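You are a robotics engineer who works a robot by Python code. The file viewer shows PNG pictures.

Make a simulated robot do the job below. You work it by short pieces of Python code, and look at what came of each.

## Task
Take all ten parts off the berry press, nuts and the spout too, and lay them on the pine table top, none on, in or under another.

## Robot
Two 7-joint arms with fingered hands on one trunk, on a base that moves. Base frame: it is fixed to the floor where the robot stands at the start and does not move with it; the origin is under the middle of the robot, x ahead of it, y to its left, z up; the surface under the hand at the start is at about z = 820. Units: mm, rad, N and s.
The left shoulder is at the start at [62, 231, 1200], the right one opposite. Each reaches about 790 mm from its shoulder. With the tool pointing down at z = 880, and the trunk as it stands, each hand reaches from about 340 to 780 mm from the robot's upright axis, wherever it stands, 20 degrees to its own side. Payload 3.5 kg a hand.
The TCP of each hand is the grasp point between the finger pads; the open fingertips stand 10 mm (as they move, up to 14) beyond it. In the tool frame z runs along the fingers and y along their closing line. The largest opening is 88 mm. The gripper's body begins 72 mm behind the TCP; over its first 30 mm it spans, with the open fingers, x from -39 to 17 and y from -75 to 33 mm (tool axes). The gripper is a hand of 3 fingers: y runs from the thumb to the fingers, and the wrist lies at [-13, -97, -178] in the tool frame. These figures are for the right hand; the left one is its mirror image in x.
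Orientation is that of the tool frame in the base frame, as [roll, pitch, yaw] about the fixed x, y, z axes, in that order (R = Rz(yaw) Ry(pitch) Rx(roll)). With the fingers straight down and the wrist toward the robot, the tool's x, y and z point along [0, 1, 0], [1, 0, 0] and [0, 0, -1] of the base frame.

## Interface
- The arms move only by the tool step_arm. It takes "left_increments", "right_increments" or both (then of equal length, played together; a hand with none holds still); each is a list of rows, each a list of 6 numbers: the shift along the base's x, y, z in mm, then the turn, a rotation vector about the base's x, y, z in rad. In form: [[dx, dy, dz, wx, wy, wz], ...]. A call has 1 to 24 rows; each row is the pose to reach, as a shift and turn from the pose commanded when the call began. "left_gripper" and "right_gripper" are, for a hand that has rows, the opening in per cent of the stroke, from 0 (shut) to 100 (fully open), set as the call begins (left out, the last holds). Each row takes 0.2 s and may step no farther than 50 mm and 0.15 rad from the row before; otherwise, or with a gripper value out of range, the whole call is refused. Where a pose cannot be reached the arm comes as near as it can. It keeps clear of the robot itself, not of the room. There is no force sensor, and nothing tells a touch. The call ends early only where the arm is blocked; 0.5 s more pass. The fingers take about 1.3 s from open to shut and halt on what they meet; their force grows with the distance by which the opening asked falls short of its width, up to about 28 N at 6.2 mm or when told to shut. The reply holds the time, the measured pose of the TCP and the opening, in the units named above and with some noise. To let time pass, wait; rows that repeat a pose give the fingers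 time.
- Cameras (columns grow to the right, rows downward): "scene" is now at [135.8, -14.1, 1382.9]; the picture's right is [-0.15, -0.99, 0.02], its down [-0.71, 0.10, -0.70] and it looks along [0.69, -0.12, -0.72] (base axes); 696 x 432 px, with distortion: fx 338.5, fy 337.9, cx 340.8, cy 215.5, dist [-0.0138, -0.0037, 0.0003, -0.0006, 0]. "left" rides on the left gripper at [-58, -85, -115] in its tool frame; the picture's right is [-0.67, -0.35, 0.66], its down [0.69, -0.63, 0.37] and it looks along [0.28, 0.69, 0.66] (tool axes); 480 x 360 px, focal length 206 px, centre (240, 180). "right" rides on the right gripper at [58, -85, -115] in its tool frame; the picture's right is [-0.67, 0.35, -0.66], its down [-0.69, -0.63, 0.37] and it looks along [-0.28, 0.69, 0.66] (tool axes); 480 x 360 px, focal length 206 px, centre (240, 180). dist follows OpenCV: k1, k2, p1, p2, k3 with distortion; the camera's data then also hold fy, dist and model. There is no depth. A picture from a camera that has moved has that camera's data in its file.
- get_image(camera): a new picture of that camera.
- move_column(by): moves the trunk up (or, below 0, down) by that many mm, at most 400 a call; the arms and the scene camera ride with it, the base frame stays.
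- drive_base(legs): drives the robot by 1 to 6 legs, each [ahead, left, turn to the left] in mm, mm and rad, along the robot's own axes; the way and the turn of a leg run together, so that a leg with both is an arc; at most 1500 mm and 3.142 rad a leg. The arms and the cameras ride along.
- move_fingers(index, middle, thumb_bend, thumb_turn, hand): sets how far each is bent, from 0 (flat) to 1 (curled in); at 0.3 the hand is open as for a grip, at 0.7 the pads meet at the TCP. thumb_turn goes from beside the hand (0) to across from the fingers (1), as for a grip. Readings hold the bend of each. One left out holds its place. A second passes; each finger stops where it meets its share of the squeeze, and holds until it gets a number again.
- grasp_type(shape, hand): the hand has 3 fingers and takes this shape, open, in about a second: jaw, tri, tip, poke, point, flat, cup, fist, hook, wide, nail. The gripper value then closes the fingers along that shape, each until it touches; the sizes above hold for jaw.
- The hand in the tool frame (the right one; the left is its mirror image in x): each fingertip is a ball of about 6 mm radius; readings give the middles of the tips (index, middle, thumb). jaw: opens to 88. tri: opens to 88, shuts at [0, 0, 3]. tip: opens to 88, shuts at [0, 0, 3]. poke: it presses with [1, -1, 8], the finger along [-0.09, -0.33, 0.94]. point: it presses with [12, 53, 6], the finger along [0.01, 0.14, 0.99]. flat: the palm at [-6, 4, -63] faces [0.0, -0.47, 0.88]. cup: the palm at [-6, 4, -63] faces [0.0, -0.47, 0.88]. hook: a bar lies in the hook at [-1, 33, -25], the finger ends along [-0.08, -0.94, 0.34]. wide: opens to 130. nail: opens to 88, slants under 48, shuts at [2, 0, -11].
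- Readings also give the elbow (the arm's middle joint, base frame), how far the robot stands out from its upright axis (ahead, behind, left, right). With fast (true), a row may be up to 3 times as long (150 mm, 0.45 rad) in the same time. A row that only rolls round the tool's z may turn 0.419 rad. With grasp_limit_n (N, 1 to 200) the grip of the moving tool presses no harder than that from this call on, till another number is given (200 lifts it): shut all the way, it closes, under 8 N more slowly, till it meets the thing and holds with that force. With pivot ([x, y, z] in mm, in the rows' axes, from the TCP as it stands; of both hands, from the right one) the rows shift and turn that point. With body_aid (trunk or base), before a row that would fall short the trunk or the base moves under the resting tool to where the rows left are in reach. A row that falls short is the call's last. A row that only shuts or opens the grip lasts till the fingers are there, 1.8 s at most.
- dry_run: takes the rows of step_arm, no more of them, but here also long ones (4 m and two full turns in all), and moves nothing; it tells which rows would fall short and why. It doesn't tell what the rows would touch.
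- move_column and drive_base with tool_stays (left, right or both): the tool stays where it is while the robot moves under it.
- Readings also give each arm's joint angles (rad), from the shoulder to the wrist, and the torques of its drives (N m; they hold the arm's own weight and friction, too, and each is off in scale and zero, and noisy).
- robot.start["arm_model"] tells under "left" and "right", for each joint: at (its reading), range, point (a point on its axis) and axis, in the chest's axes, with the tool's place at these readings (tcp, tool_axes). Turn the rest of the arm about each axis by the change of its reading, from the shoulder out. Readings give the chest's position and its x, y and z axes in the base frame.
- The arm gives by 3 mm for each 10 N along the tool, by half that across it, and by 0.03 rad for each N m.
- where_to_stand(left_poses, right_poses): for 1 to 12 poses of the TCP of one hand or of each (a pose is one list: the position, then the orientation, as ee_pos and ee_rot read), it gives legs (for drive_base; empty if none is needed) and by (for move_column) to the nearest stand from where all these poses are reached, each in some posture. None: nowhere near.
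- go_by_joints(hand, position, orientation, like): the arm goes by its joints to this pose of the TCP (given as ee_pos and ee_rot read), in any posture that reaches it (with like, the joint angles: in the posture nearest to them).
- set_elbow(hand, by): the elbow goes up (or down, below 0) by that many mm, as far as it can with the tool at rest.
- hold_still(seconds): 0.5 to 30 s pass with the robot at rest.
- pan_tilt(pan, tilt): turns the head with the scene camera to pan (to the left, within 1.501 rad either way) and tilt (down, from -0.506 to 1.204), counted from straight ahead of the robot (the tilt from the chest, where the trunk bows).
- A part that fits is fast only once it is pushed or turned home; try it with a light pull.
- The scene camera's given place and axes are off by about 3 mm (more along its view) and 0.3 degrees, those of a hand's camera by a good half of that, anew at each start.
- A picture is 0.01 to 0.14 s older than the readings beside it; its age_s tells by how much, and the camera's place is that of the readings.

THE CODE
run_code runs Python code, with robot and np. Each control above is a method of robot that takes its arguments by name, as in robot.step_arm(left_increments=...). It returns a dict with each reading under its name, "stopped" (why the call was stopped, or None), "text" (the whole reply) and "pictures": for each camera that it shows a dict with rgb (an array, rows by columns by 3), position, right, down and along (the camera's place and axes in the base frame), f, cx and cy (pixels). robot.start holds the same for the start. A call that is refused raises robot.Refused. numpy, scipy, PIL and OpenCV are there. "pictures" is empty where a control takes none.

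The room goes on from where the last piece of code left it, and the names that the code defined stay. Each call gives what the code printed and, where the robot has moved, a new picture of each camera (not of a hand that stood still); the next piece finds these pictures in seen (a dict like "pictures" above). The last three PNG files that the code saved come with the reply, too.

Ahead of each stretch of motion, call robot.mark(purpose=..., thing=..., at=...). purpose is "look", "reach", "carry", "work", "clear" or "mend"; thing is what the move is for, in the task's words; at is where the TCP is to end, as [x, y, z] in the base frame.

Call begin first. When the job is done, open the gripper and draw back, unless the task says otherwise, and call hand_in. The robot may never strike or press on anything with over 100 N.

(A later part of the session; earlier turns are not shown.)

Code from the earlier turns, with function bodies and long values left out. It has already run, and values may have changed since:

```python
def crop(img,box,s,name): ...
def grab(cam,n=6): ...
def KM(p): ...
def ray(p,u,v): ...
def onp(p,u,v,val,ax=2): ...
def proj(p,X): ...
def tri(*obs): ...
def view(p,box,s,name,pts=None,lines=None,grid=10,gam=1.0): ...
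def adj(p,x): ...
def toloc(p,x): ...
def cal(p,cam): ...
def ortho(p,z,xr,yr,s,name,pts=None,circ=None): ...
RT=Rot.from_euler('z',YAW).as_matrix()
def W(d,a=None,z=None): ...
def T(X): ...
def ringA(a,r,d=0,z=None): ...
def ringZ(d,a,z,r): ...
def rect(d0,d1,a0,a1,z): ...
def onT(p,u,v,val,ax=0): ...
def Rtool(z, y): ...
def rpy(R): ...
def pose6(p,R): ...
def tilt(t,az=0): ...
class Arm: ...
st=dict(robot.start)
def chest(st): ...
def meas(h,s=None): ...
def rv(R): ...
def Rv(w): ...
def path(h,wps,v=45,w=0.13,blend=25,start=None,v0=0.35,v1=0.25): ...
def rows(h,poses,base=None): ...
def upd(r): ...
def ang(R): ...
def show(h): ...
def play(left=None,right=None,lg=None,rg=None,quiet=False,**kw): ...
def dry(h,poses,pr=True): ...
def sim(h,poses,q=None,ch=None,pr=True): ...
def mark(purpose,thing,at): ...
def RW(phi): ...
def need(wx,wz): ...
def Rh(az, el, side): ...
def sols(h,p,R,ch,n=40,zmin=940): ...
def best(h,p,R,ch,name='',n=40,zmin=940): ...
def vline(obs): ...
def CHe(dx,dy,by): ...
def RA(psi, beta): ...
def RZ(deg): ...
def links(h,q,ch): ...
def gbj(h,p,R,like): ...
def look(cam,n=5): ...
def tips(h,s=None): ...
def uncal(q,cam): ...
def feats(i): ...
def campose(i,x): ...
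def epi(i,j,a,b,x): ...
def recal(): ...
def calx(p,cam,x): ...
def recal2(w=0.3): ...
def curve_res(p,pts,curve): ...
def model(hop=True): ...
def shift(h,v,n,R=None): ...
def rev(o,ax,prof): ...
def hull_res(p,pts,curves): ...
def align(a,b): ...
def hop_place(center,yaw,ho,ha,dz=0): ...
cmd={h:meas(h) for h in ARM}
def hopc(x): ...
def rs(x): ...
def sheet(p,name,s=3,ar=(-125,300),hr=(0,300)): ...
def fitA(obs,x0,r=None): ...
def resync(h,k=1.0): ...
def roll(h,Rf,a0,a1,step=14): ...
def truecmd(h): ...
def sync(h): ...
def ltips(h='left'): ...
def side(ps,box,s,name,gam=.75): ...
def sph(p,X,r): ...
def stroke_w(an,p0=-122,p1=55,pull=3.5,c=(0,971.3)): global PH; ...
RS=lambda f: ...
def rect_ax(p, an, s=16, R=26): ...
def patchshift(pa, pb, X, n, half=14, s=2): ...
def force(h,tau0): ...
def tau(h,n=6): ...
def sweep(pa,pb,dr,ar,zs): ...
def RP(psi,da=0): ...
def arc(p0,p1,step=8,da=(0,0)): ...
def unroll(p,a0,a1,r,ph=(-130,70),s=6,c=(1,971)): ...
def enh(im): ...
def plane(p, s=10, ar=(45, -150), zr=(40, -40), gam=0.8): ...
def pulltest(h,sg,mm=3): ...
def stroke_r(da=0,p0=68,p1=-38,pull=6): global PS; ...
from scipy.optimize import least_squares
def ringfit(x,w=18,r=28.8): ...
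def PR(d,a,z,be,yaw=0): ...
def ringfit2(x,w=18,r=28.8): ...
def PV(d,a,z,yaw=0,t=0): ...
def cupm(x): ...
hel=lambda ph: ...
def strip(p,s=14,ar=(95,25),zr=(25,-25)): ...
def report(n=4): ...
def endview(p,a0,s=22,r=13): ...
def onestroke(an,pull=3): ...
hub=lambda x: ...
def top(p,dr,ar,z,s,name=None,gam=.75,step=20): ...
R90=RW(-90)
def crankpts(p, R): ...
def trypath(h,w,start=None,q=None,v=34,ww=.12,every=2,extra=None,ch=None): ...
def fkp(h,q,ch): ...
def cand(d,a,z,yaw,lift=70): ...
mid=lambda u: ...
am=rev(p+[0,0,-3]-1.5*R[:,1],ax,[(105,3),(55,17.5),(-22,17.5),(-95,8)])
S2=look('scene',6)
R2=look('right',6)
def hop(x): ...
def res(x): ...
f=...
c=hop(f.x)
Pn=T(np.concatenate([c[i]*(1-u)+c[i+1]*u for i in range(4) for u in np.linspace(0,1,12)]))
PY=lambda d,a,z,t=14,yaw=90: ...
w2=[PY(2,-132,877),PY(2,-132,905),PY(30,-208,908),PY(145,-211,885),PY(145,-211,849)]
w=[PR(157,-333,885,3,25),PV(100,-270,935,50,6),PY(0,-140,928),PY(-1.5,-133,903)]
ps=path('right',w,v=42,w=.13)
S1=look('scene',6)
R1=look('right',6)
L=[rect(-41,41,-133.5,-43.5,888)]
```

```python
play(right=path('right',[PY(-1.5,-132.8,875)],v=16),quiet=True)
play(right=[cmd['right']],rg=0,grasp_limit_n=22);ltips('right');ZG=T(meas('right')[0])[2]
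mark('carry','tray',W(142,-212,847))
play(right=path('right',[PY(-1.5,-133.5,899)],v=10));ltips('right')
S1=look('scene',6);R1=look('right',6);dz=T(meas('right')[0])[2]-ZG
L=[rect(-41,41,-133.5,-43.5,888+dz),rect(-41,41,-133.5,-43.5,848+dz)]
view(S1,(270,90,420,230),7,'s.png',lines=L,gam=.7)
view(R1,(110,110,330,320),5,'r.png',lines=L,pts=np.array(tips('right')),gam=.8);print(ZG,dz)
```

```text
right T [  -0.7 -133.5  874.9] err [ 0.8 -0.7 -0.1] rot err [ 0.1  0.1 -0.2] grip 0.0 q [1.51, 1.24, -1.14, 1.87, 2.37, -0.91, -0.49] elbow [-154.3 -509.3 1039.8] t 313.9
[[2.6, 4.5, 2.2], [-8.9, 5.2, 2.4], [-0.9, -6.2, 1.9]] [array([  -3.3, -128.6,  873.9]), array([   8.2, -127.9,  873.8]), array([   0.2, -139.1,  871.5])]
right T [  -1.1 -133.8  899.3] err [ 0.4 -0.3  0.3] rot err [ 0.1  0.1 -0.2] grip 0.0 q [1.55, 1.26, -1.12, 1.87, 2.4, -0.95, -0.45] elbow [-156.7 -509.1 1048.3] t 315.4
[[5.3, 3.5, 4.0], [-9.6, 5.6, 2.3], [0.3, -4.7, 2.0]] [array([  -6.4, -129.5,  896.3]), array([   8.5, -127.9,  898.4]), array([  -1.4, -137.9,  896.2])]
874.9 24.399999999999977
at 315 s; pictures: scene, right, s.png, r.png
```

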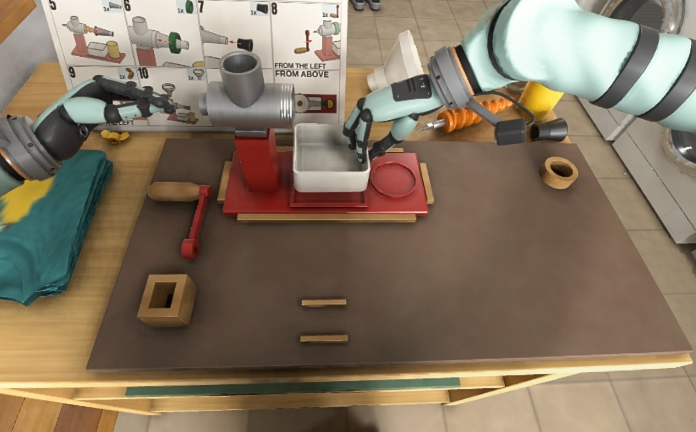

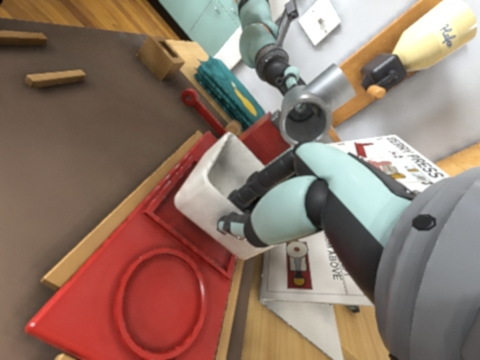

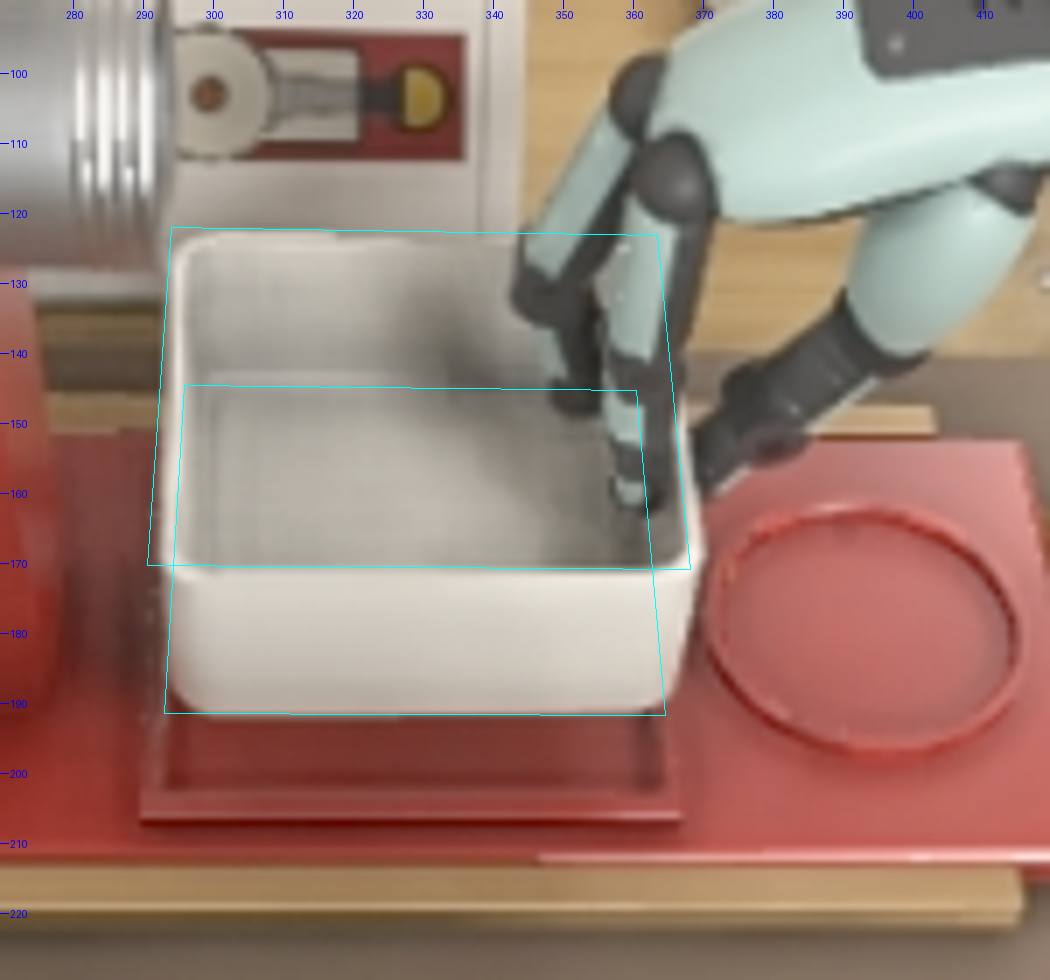

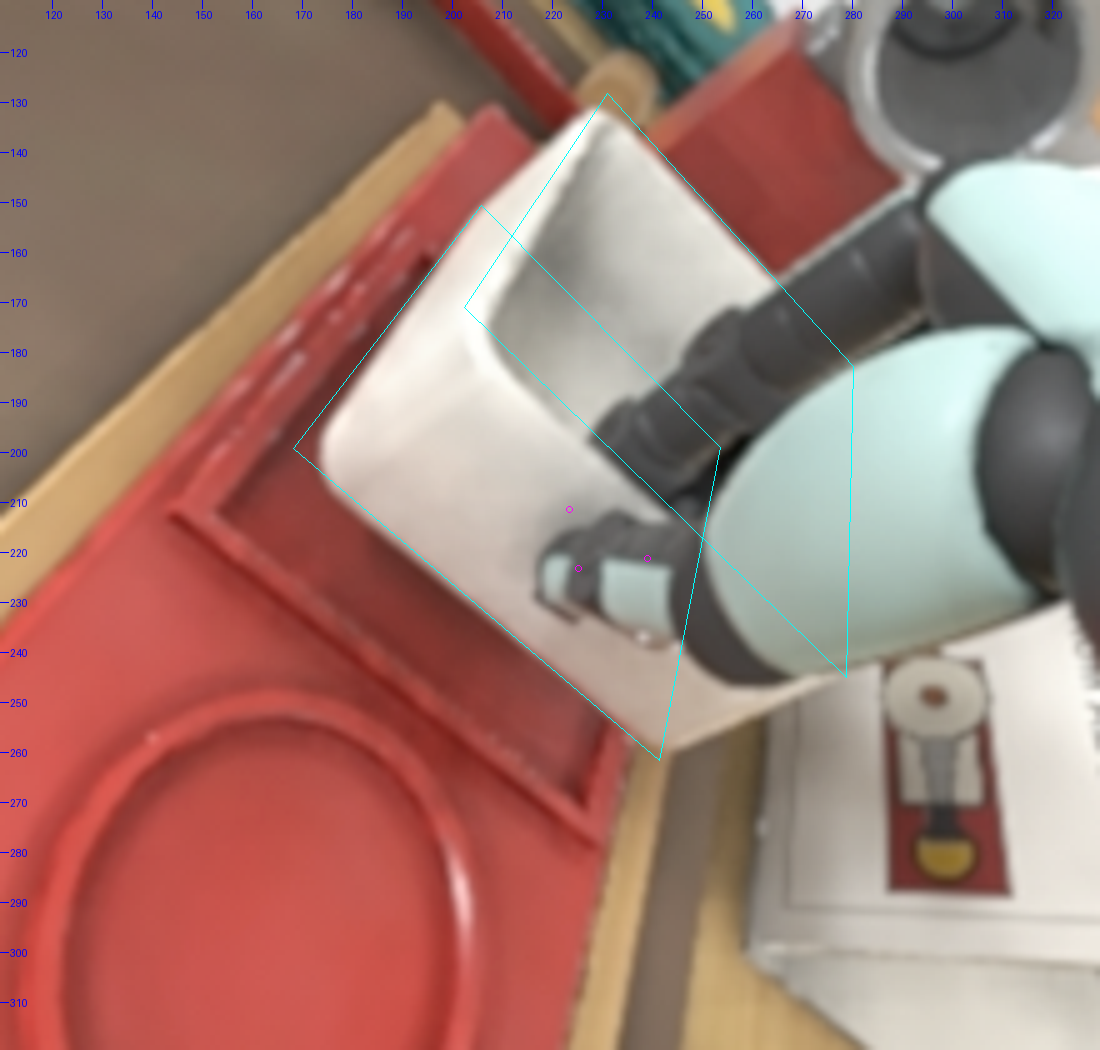

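```python
w=[PY(5,-165,902),PY(50,-213,902),PY(140,-212,890),PY(141,-211.5,852)]
ps=path('right',w,v=26,w=.1,v1=.2,blend=20)
print([T(p).round().tolist() for p,R in ps]);play(right=ps);ltips('right')
S1=look('scene',6);R1=look('right',6);t=T(meas('right')[0])
L=[rect(t[0]-40,t[0]+42,t[1]-.8,t[1]+89.2,t[2]+z) for z in(13,-27)]
view(S1,(320,20,480,170),7,'s.png',lines=L,gam=.7)
view(R1,(80,60,400,360),3.6,'r.png',lines=L,gam=.8)
```

```text
[[1.0, -146.0, 900.0], [8.0, -165.0, 902.0], [23.0, -184.0, 902.0], [39.0, -201.0, 902.0], [61.0, -212.0, 900.0], [84.0, -213.0, 897.0], [108.0, -212.0, 894.0], [131.0, -212.0, 889.0], [140.0, -212.0, 873.0], [141.0, -212.0, 860.0], [141.0, -212.0, 852.0]]
right T [ 142.8 -215.8  852.2] err [ 1.8 -4.3  0.2] rot err [ 0.1  0.1 -0.2] grip 0.0 q [1.42, 0.95, -0.84, 1.04, 2.58, -1.53, -0.75] elbow [-119.6 -451.1  984.6] t 318.2
[[3.5, 3.9, 3.3], [-9.6, 5.6, 2.3], [-1.1, -4.1, 1.7]] [array([ 139.3, -211.2,  850. ]), array([ 152.4, -209.9,  851.3]), array([ 143.8, -219.4,  849.6])]
at 318 s; pictures: scene, right, s.png, r.png
```

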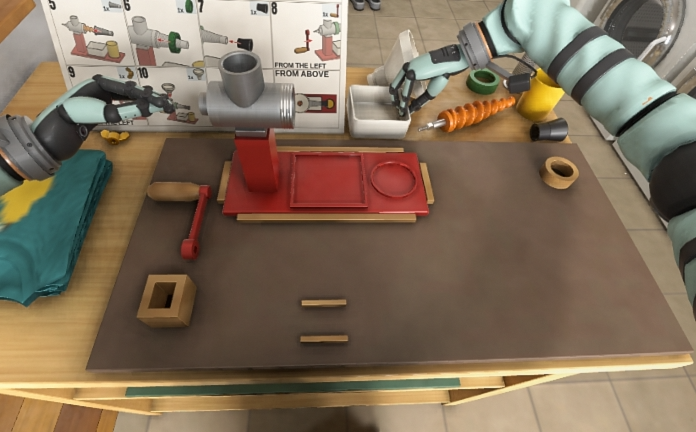

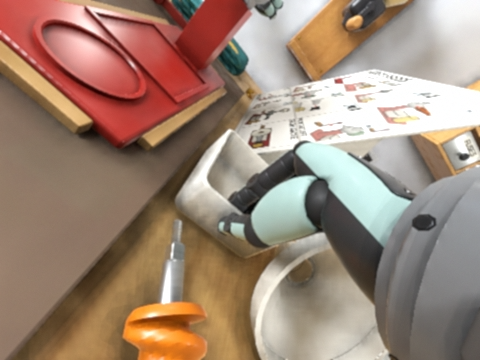

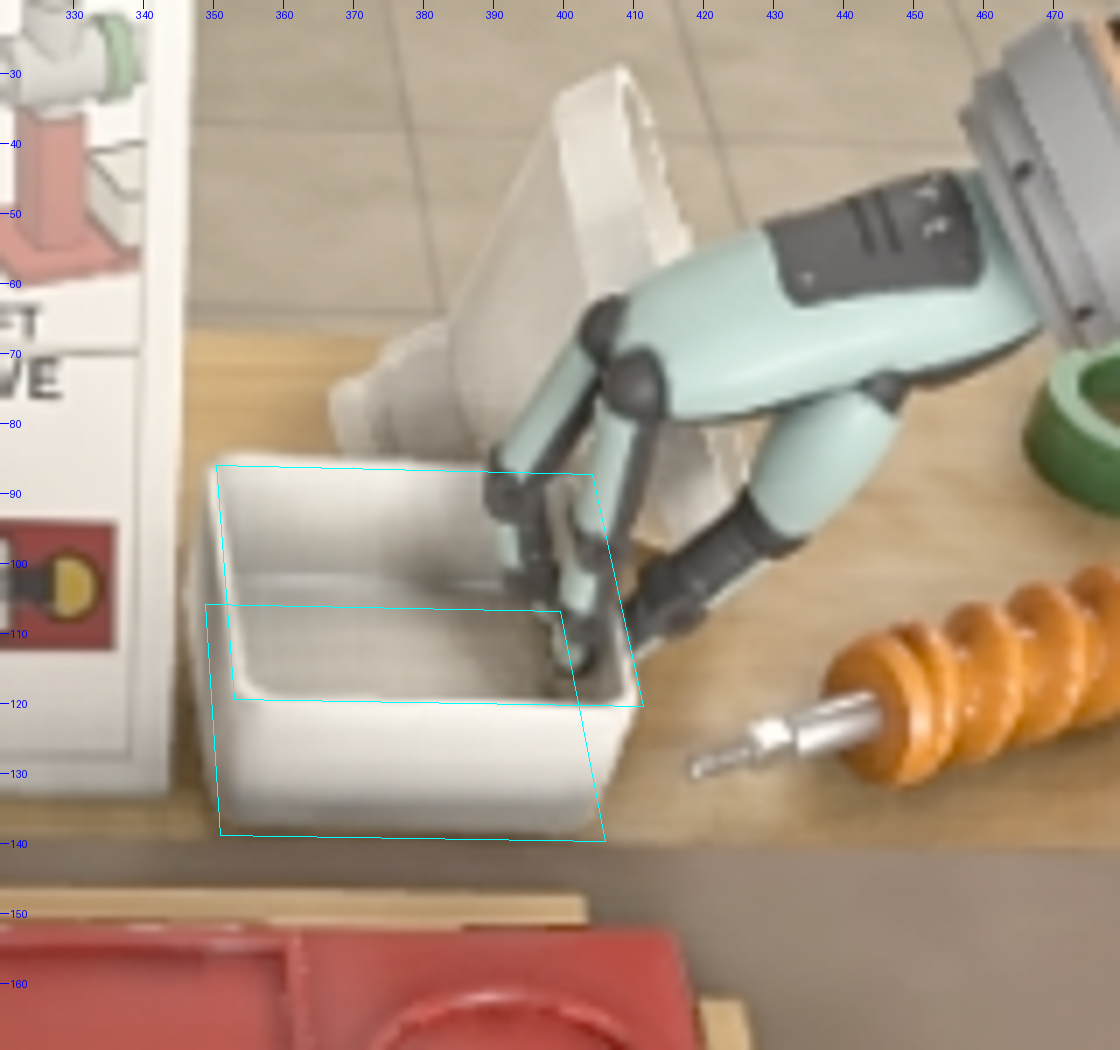

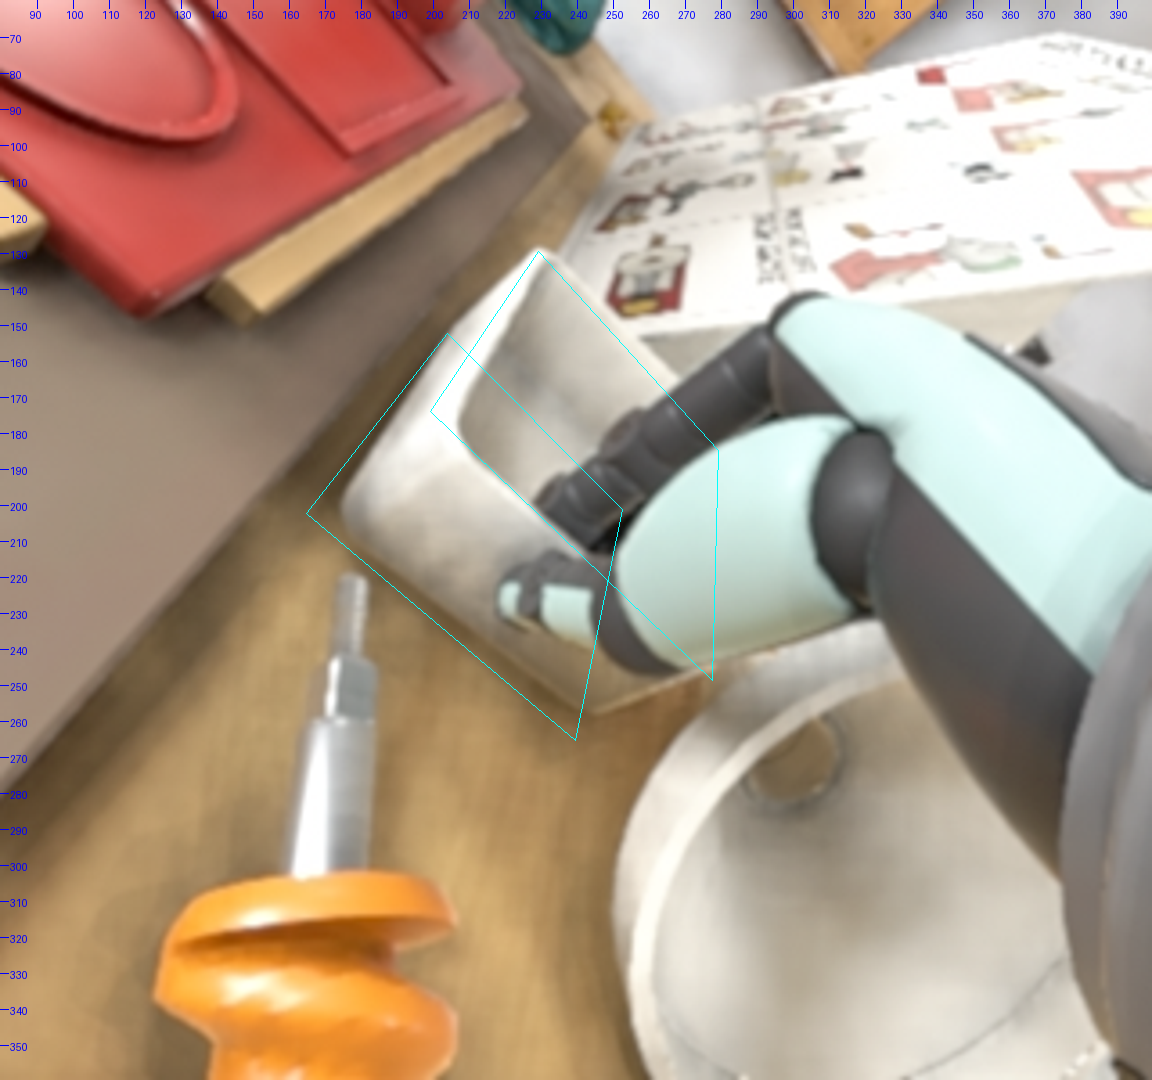

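```python
play(right=path('right',[PY(140,-210.5,846.3)],v=5))
mark('clear','tray',W(-40,-300,985))
play(right=[cmd['right']],rg=20,quiet=True)
R2=look('right',3)
w=[PY(139,-213,892),PY(95,-245,950,12,75),PY(-40,-300,985,15,35)]
ps=path('right',w,v=40,w=.12);dry('right',ps)
play(right=ps)
S1=look('scene',8);L1=look('left',6);show('left')
view(S1,(320,10,600,200),4.5,'s.png',gam=.75)
HM=[ringA(38.5,23),ringA(-50.5,23),ringA(49.5,10),ringZ(0,0,1021,19)]
view(S1,(150,40,330,200),6,'s2.png',lines=HM,gam=.75)
view(L1,(200,150,380,330),5,'l.png',lines=HM,gam=.65)
```

```text
right T [ 140.8 -212.8  849.1] err [ 0.8 -2.3  2.8] rot err [ 0.2  0.1 -0.2] grip 0.0 q [1.41, 0.95, -0.84, 1.05, 2.57, -1.52, -0.75] elbow [-117.8 -449.9  983.7] t 319.0
11 every row is in reach
right T [ -40.8 -300.9  985.1] err [-0.8 -0.9  0.1] rot err [0.  0.1 0.1] grip 16.5 q [1.26, 2.09, -0.74, 2.4, 1.87, -0.68, 0.63] elbow [-358.4 -590.1 1154.2] t 323.2
left T [ -2.3  90.1 973.8] err [-1.1 -0.9  1.2] rot err [ 0.2  0.3 -0.2] grip 0.0 q [1.39, 1.51, -1.31, 2.02, -2.07, -0.41, -0.93] elbow [-322.8  429.4 1055.2] t 323.2
at 323 s; pictures: scene, right, s.png, s2.png, l.png
```

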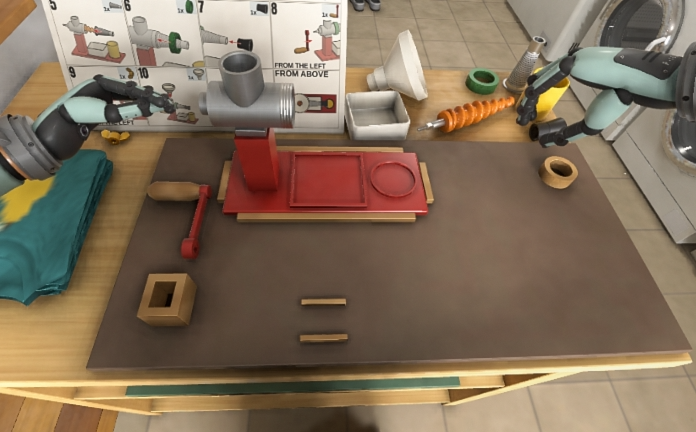

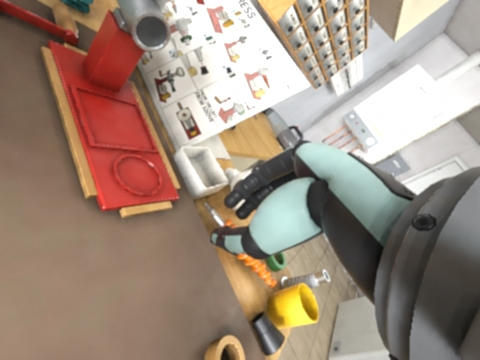

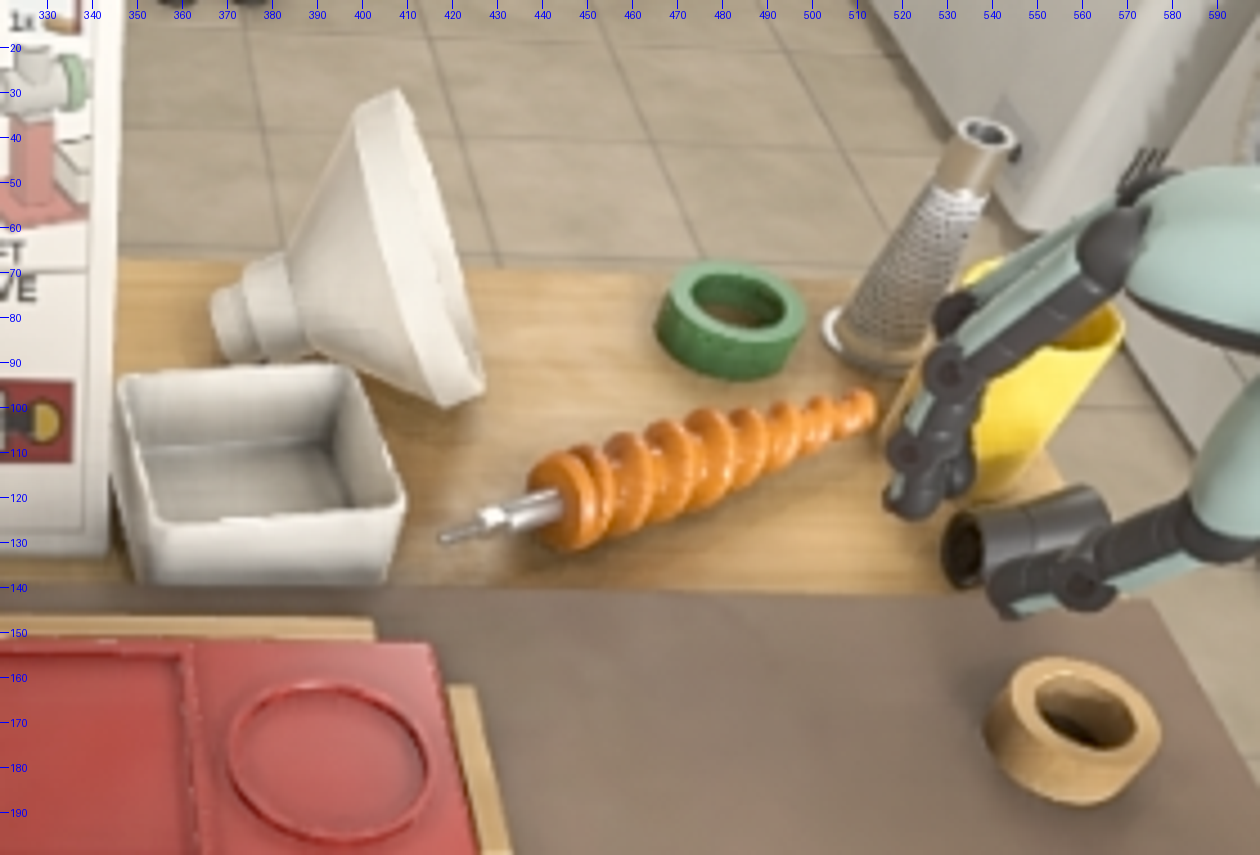

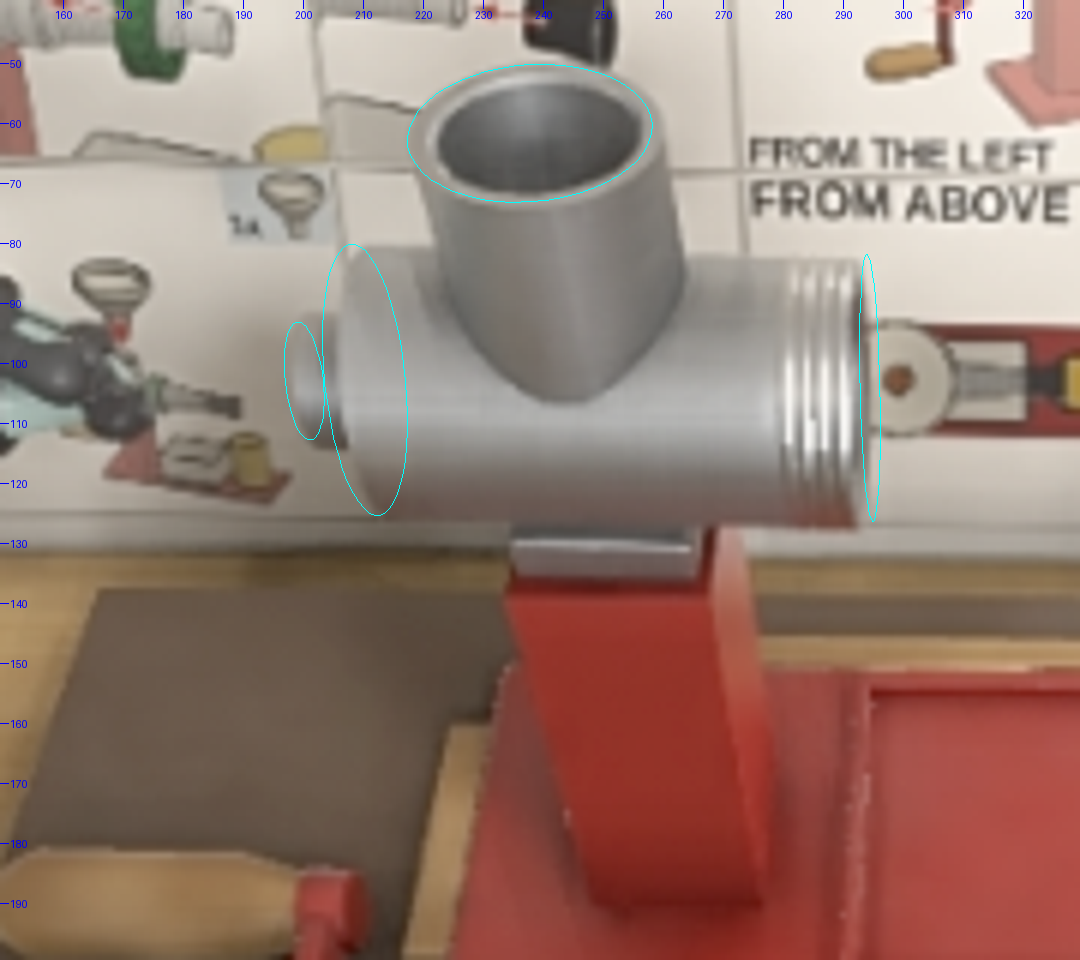

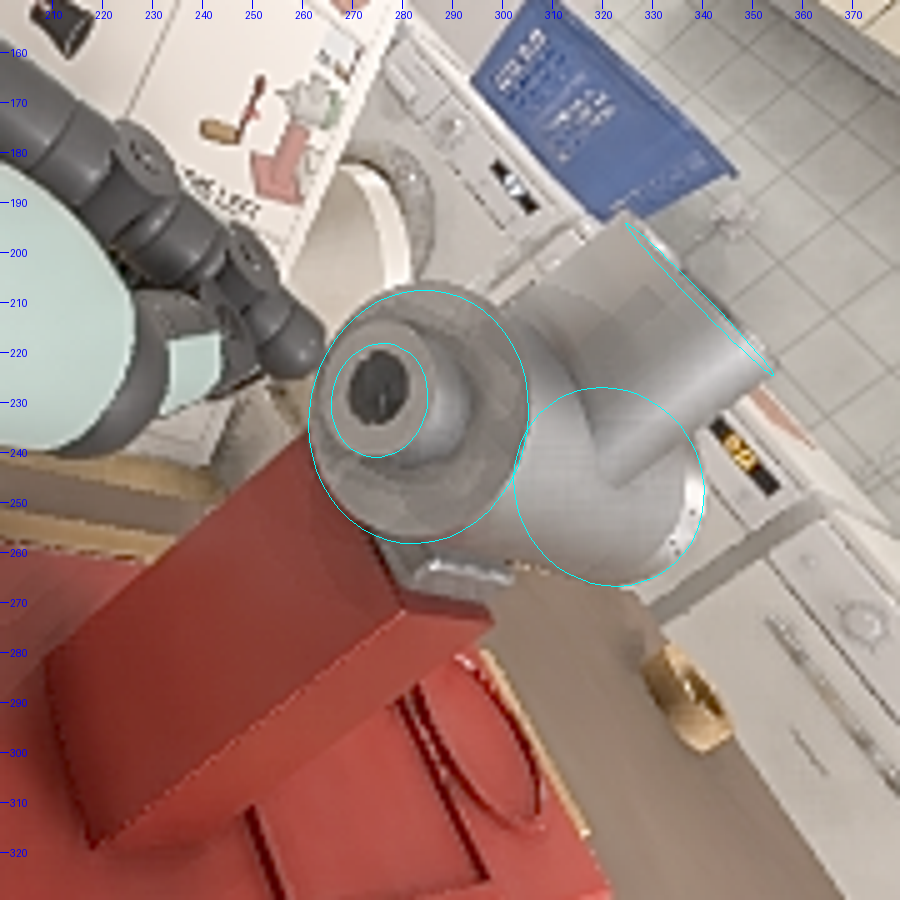

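```python
R3=look('right',8)
def traym(x,rr=7):
    o=[]
    for cx,cy,a0 in((1,1,0),(-1,1,90),(-1,-1,180),(1,-1,270)):
        for t in np.radians(np.linspace(a0,a0+90,5)): o.append([cx*(41-rr)+rr*np.cos(t),cy*(45-rr)+rr*np.sin(t)])
    o=np.array(o+o[:1]);Rm=Rv([x[4],x[5],0])@Rv([0,0,x[3]])
    return [W(x[:3]+np.c_[o,np.full(len(o),h)]@Rm.T) for h in(0,40)]
g=[137,-164,820,.12,0,0];c=traym(np.array(g))
view(S1,(330,75,430,155),11,'s.png',lines=c,gam=.9)
view(R3,(160,125,260,225),9,'r.png',lines=c,gam=.9)
view(R2,(120,90,340,310),4,'r2.png',lines=traym(np.array([143,-168,820,0,0,0])),gam=.9)
```

```text
at 323 s; pictures: s.png, r.png, r2.png
```

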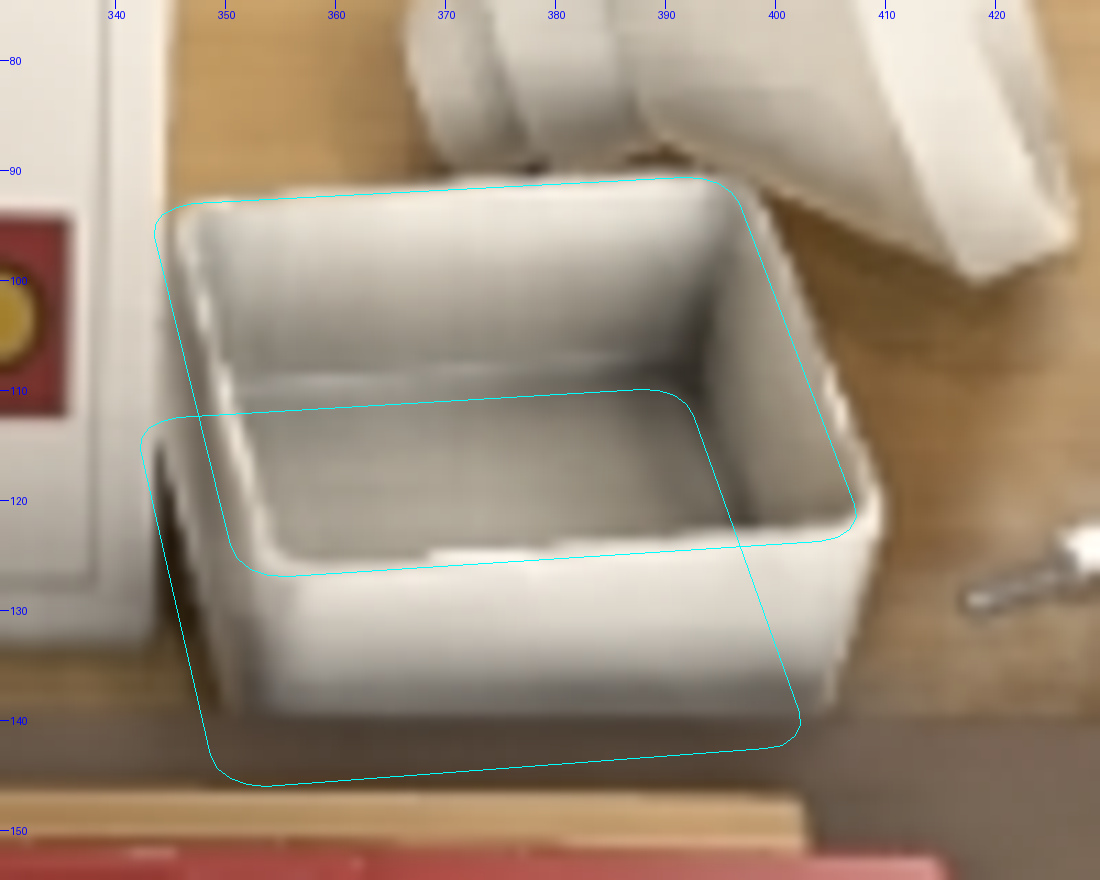

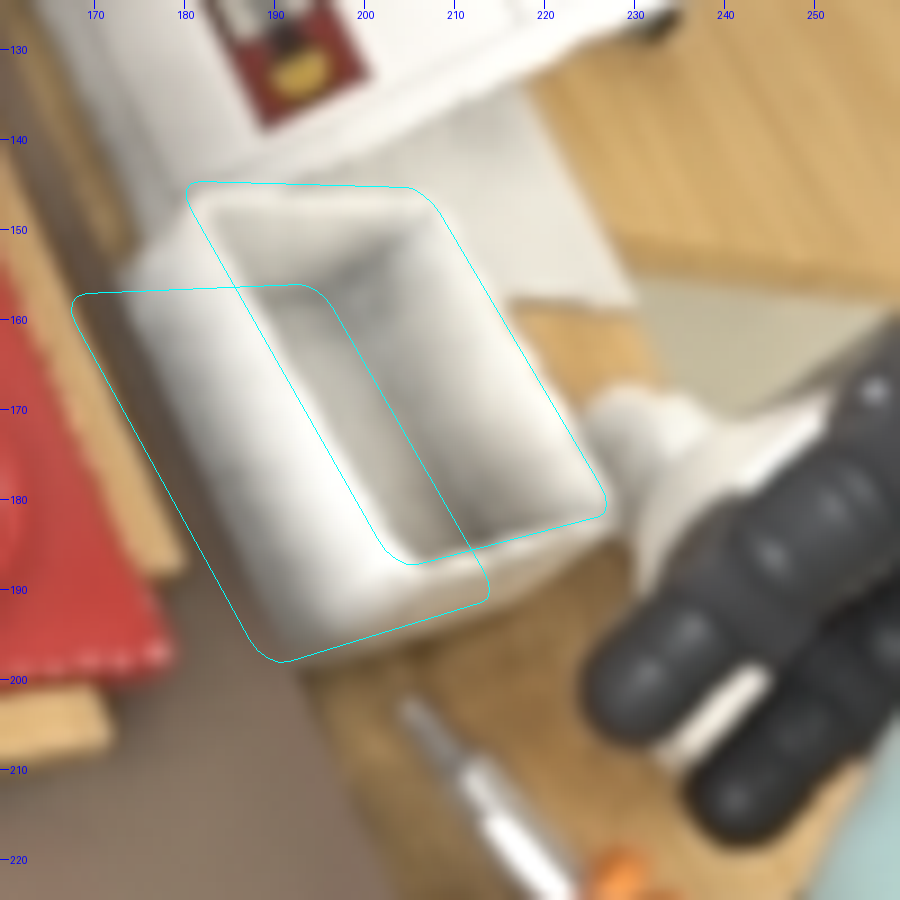

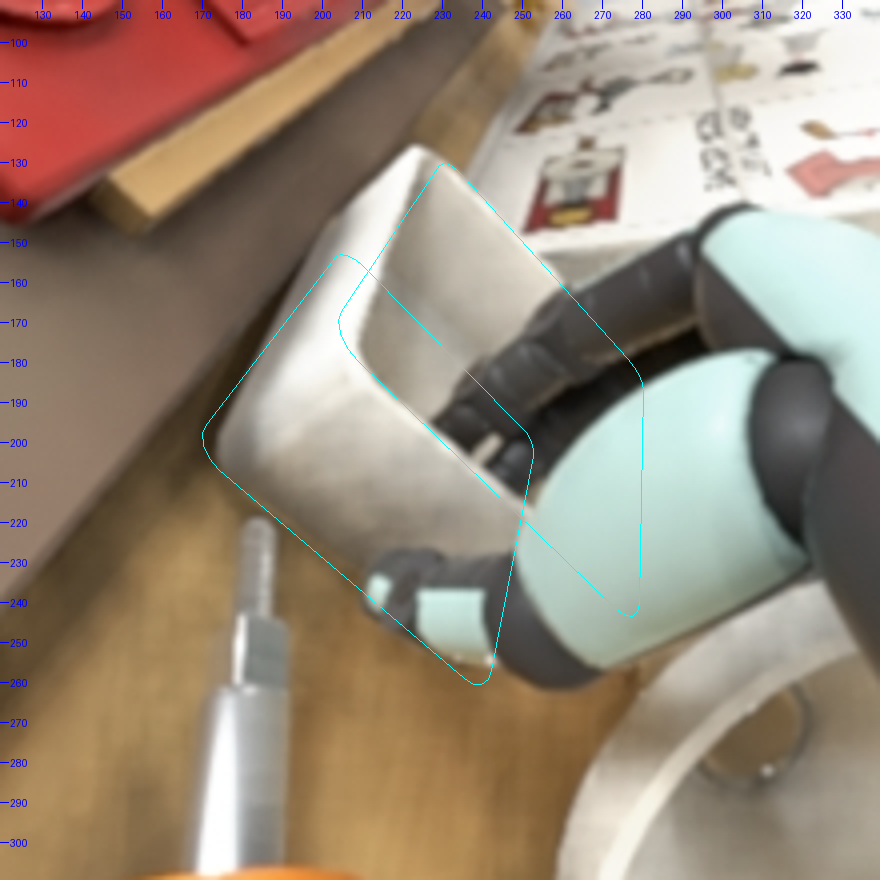

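```python
ch=chest(st);sync('left')
Rf=RZ(90)@tilt(0,0);mid=lambda u:Rv(rv(Rf@R90.T)*u)@R90
def hpts(p,R): return T(np.array([p+R@np.array(v,float) for v in [(23,0,59),(-23,0,59),(68,0,25),(68,0,-10)]]))
wh=[(W(.5,7,972.5),R90),(W(.5,7,1018),R90),(W(-8,85,1018),mid(.1)),(W(-35,175,975),mid(.6)),(W(-45,191,915),mid(.95)),(W(-45,191,877),Rf)]
ps,o=trypath('left',wh,extra=lambda p,R:hpts(p,R)[[0,2]].round().tolist(),every=2);dry('left',ps)
```

```text
[ -0.  74. 973.] [1.36, 1.45, -1.26, 2.02, -2.01, -0.35, -1.04] 0.0 0.0 [-311.  427. 1039.] wr [-97. 252. 960.] cam [ -85.  189. 1031.] [[-0.0, 15.0, 950.0], [-0.0, 49.0, 905.0]]
[  0.  15. 977.] [1.02, 1.14, -0.72, 2.05, -1.81, 0.13, -1.66] 0.0 0.0 [-292.  402.  939.] wr [-97. 193. 964.] cam [ -85.  130. 1035.] [[0.0, -44.0, 954.0], [0.0, -10.0, 909.0]]
[  -3.   38. 1018.] [1.0, 1.2, -0.55, 2.11, -1.9, 0.35, -1.55] 0.0 0.0 [-303.  414.  956.] wr [-109.  211. 1019.] cam [ -90.  146. 1086.] [[-1.0, -20.0, 992.0], [-5.0, 16.0, 949.0]]
[ -10.   92. 1015.] [0.95, 1.42, -0.48, 2.17, -1.87, 0.46, -1.48] 0.0 0.0 [-344.  439. 1004.] wr [-133.  249. 1049.] cam [-100.  180. 1104.] [[-5.0, 38.0, 982.0], [-18.0, 78.0, 944.0]]
[ -16.  112. 1005.] [1.02, 1.53, -0.49, 2.24, -2.04, 0.71, -1.31] 0.0 0.0 [-355.  444. 1034.] wr [-152.  245. 1076.] cam [-102.  174. 1117.] [[-9.0, 63.0, 965.0], [-32.0, 105.0, 935.0]]
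[-22. 131. 996.] [1.14, 1.58, -0.54, 2.27, -2.12, 1.0, -1.27] 0.0 0.0 [-356.  442. 1057.] wr [-162.  235. 1100.] cam [ -99.  167. 1125.] [[-15.0, 90.0, 949.0], [-47.0, 131.0, 928.0]]
[-28. 151. 986.] [1.3, 1.57, -0.65, 2.28, -2.2, 1.32, -1.3] 0.0 0.0 [-345.  437. 1071.] wr [-163.  220. 1121.] cam [ -90.  160. 1128.] [[-23.0, 117.0, 933.0], [-62.0, 156.0, 923.0]]
[-34. 171. 977.] [1.49, 1.54, -0.8, 2.26, -2.3, 1.65, -1.36] 0.0 0.0 [-327.  429. 1084.] wr [-156.  203. 1135.] cam [ -76.  153. 1124.] [[-32.0, 145.0, 919.0], [-77.0, 179.0, 919.0]]
[-37. 179. 960.] [1.71, 1.46, -1.03, 2.22, -2.42, 1.94, -1.39] 0.0 0.0 [-297.  412. 1100.] wr [-140.  174. 1135.] cam [ -56.  138. 1108.] [[-41.0, 161.0, 900.0], [-89.0, 188.0, 910.0]]
[-41. 184. 941.] [1.93, 1.35, -1.32, 2.15, -2.47, 2.12, -1.38] 0.0 0.0 [-268.  387. 1124.] wr [-116.  143. 1125.] cam [ -33.  123. 1083.] [[-50.0, 173.0, 880.0], [-99.0, 191.0, 899.0]]
[-44. 189. 922.] [2.15, 1.22, -1.64, 2.04, -2.4, 2.2, -1.33] 0.0 0.0 [-243.  352. 1155.] wr [ -87.  116. 1107.] cam [  -9.  113. 1052.] [[-60.0, 184.0, 861.0], [-108.0, 193.0, 890.0]]
[-45. 191. 889.] [2.21, 1.09, -1.85, 1.95, -2.31, 2.16, -1.24] 0.0 0.0 [-218.  320. 1164.] wr [ -63.   98. 1068.] cam [   9.  107. 1007.] [[-67.0, 190.0, 830.0], [-112.0, 192.0, 863.0]]
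[-45. 191. 877.] [2.21, 1.05, -1.89, 1.93, -2.28, 2.14, -1.21] 0.0 0.0 [-211.  312. 1163.] wr [ -58.   94. 1055.] cam [ 13. 106. 992.] [[-68.0, 191.0, 818.0], [-113.0, 191.0, 852.0]]
24 every row is in reach
at 323 s; pictures: scene
```

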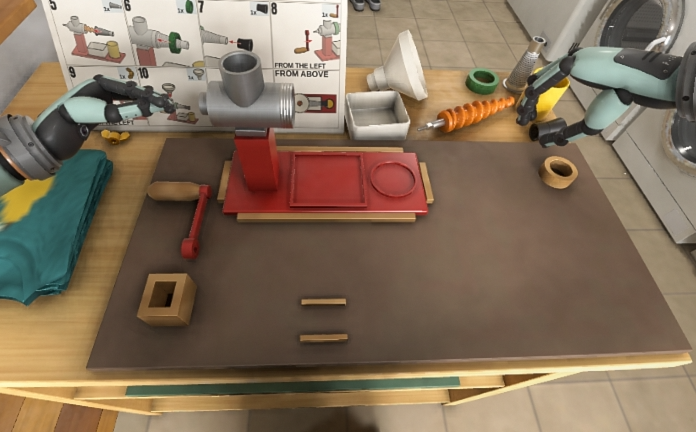

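```python
mark('reach','housing',W(.5,7,972.5))
ps=path('left',[(W(0.5,75,972.5),R90)],v=4.5)+path('left',[(W(.5,7,972.5),R90)],v=22,start=(W(0.5,75,972.5),R90))
print([T(p).round().tolist() for p,R in ps])
play(left=ps,lg=74);ltips()
La=look('left',4);Sa=look('scene',4)
view(La,(190,150,340,300),6,'l.png',lines=HM,pts=np.array(tips('left')),gam=.65)
view(Sa,(150,40,330,200),6,'s.png',lines=HM,pts=np.array(tips('left')),gam=.75)
```

```text
[[-1.0, 89.0, 973.0], [-0.0, 86.0, 973.0], [-0.0, 82.0, 973.0], [0.0, 79.0, 973.0], [0.0, 77.0, 973.0], [0.0, 75.0, 972.0], [1.0, 64.0, 972.0], [1.0, 46.0, 972.0], [1.0, 28.0, 972.0], [1.0, 15.0, 972.0], [1.0, 7.0, 972.0]]
left T [  1.    6.  974.9] err [ 0.5 -1.   2.4] rot err [ 0.3  0.3 -0.1] grip 65.9 q [0.98, 1.08, -0.66, 2.07, -1.95, 0.22, -1.6] elbow [-290.2  392.2  923. ] t 325.9
[[-4.8, 38.1, 2.8], [8.8, 38.9, 3.9], [0.7, -39.0, 3.1]] [array([ 39.1,   3.1, 979.5]), array([ 39.8,   2. , 965.8]), array([-38. ,   2.9, 974.4])]
at 326 s; pictures: scene, left, l.png, s.png
```

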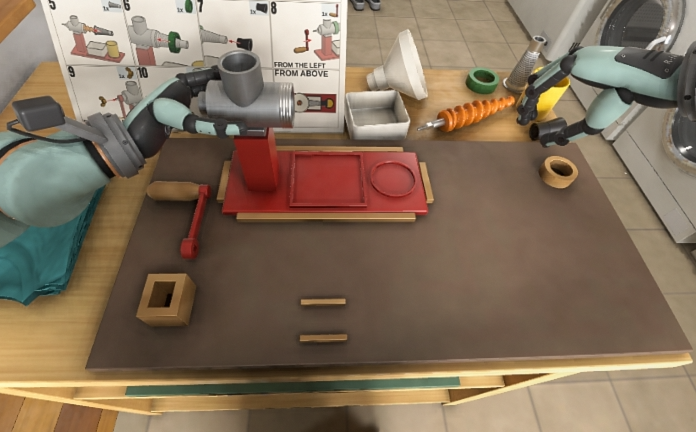

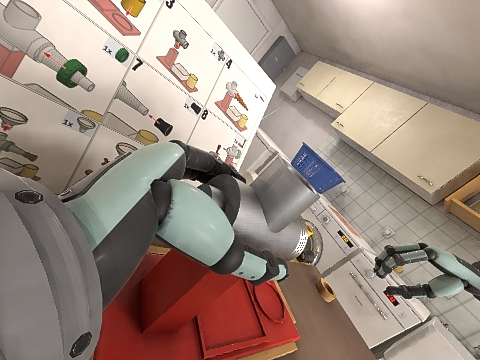

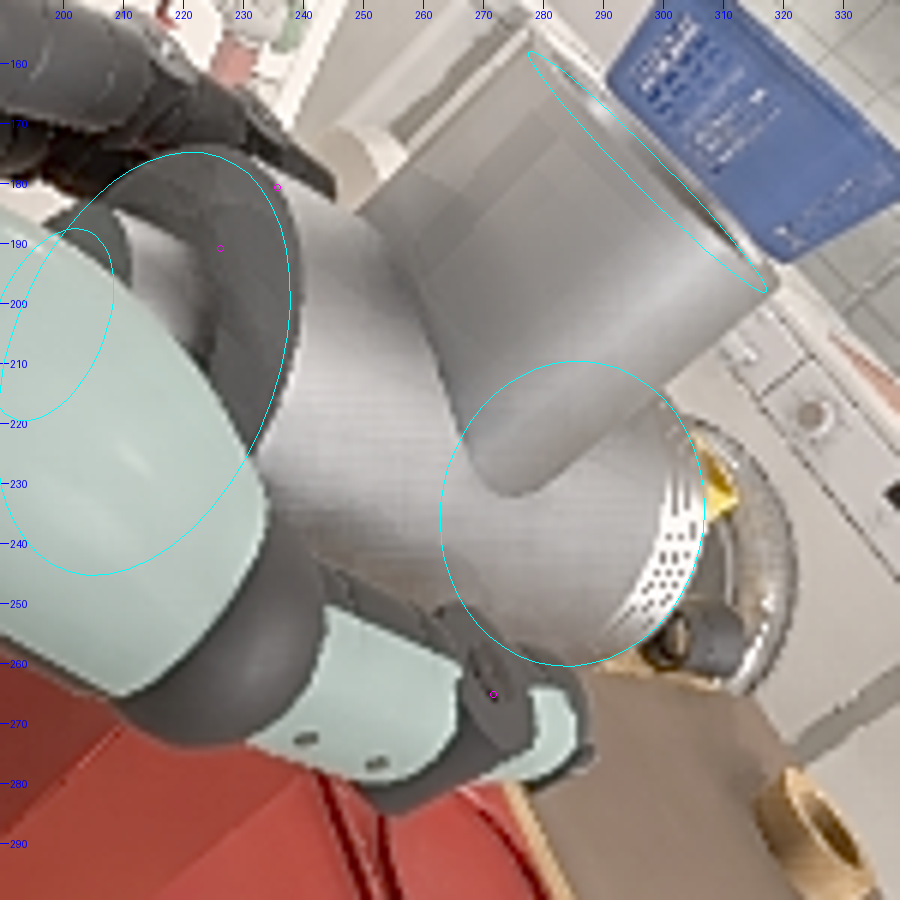

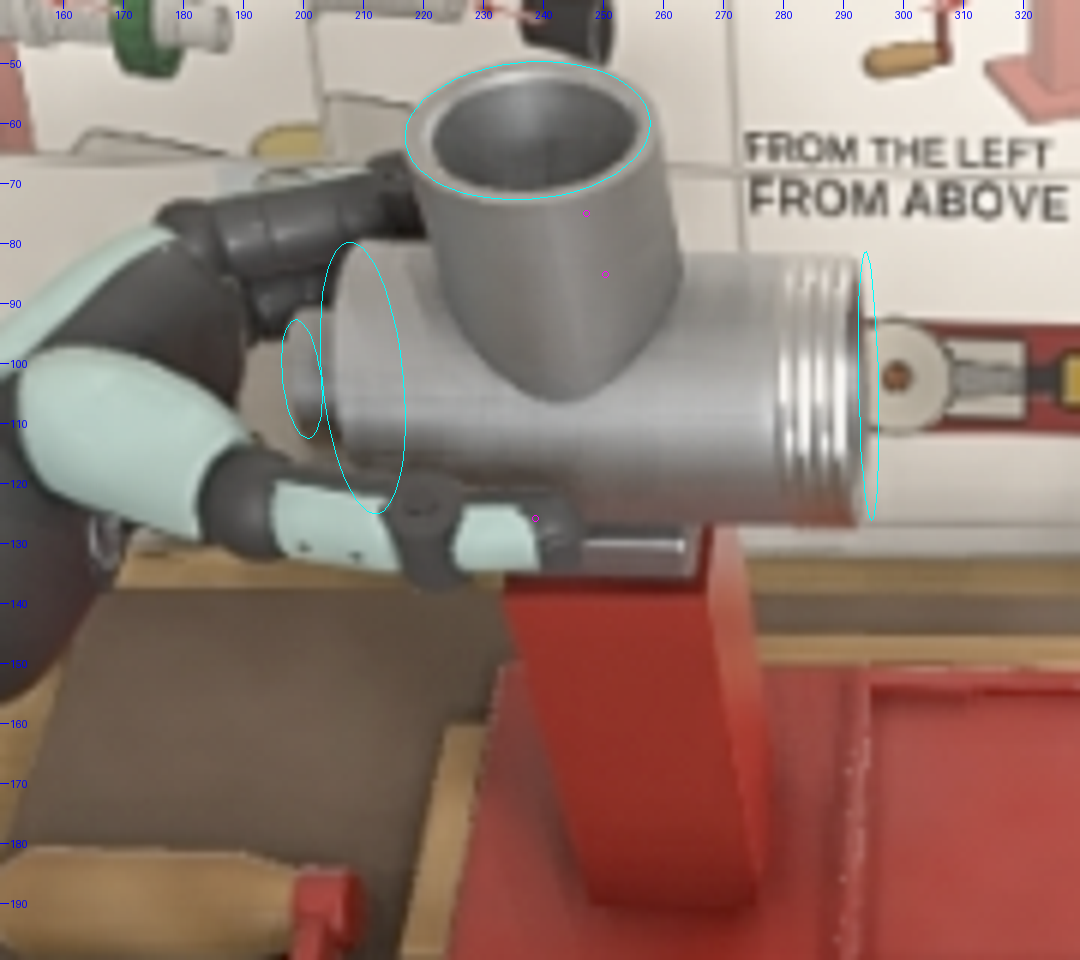

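```python
play(left=[(W(0,7.5,970.5),R90)])
play(left=[cmd['left']],lg=0,grasp_limit_n=20);ltips()
La=look('left',4);ltips()
view(La,(190,150,340,300),6,'l.png',lines=HM,pts=np.array(tips('left')),gam=.65)
tl0=np.array(st['left_joint torques']);ZG=T(meas('left')[0])
```

```text
left T [ -0.    7.7 971.2] err [-0.   0.2  0.7] rot err [ 0.2  0.3 -0.2] grip 65.9 q [0.98, 1.09, -0.67, 2.07, -1.92, 0.2, -1.61] elbow [-288.8  394.7  921.5] t 326.9
left T [  0.2   7.5 971.5] err [ 0.2 -0.   1. ] rot err [ 0.2  0.3 -0.2] grip 37.8 q [0.98, 1.09, -0.67, 2.07, -1.92, 0.2, -1.61] elbow [-288.8  394.7  921.5] t 328.8
[[-4.4, 25.6, 3.9], [10.3, 25.8, 3.1], [-0.9, -26.6, 2.9]] [array([ 25.8,   3.5, 975.7]), array([ 25.9,   4.3, 961. ]), array([-26.4,   4.6, 972.5])]
[[-4.4, 25.6, 3.9], [10.3, 25.8, 3.1], [-0.9, -26.6, 2.9]] [array([ 25.8,   3.5, 975.7]), array([ 25.9,   4.3, 961. ]), array([-26.4,   4.6, 972.5])]
at 329 s; pictures: scene, left, l.png
```

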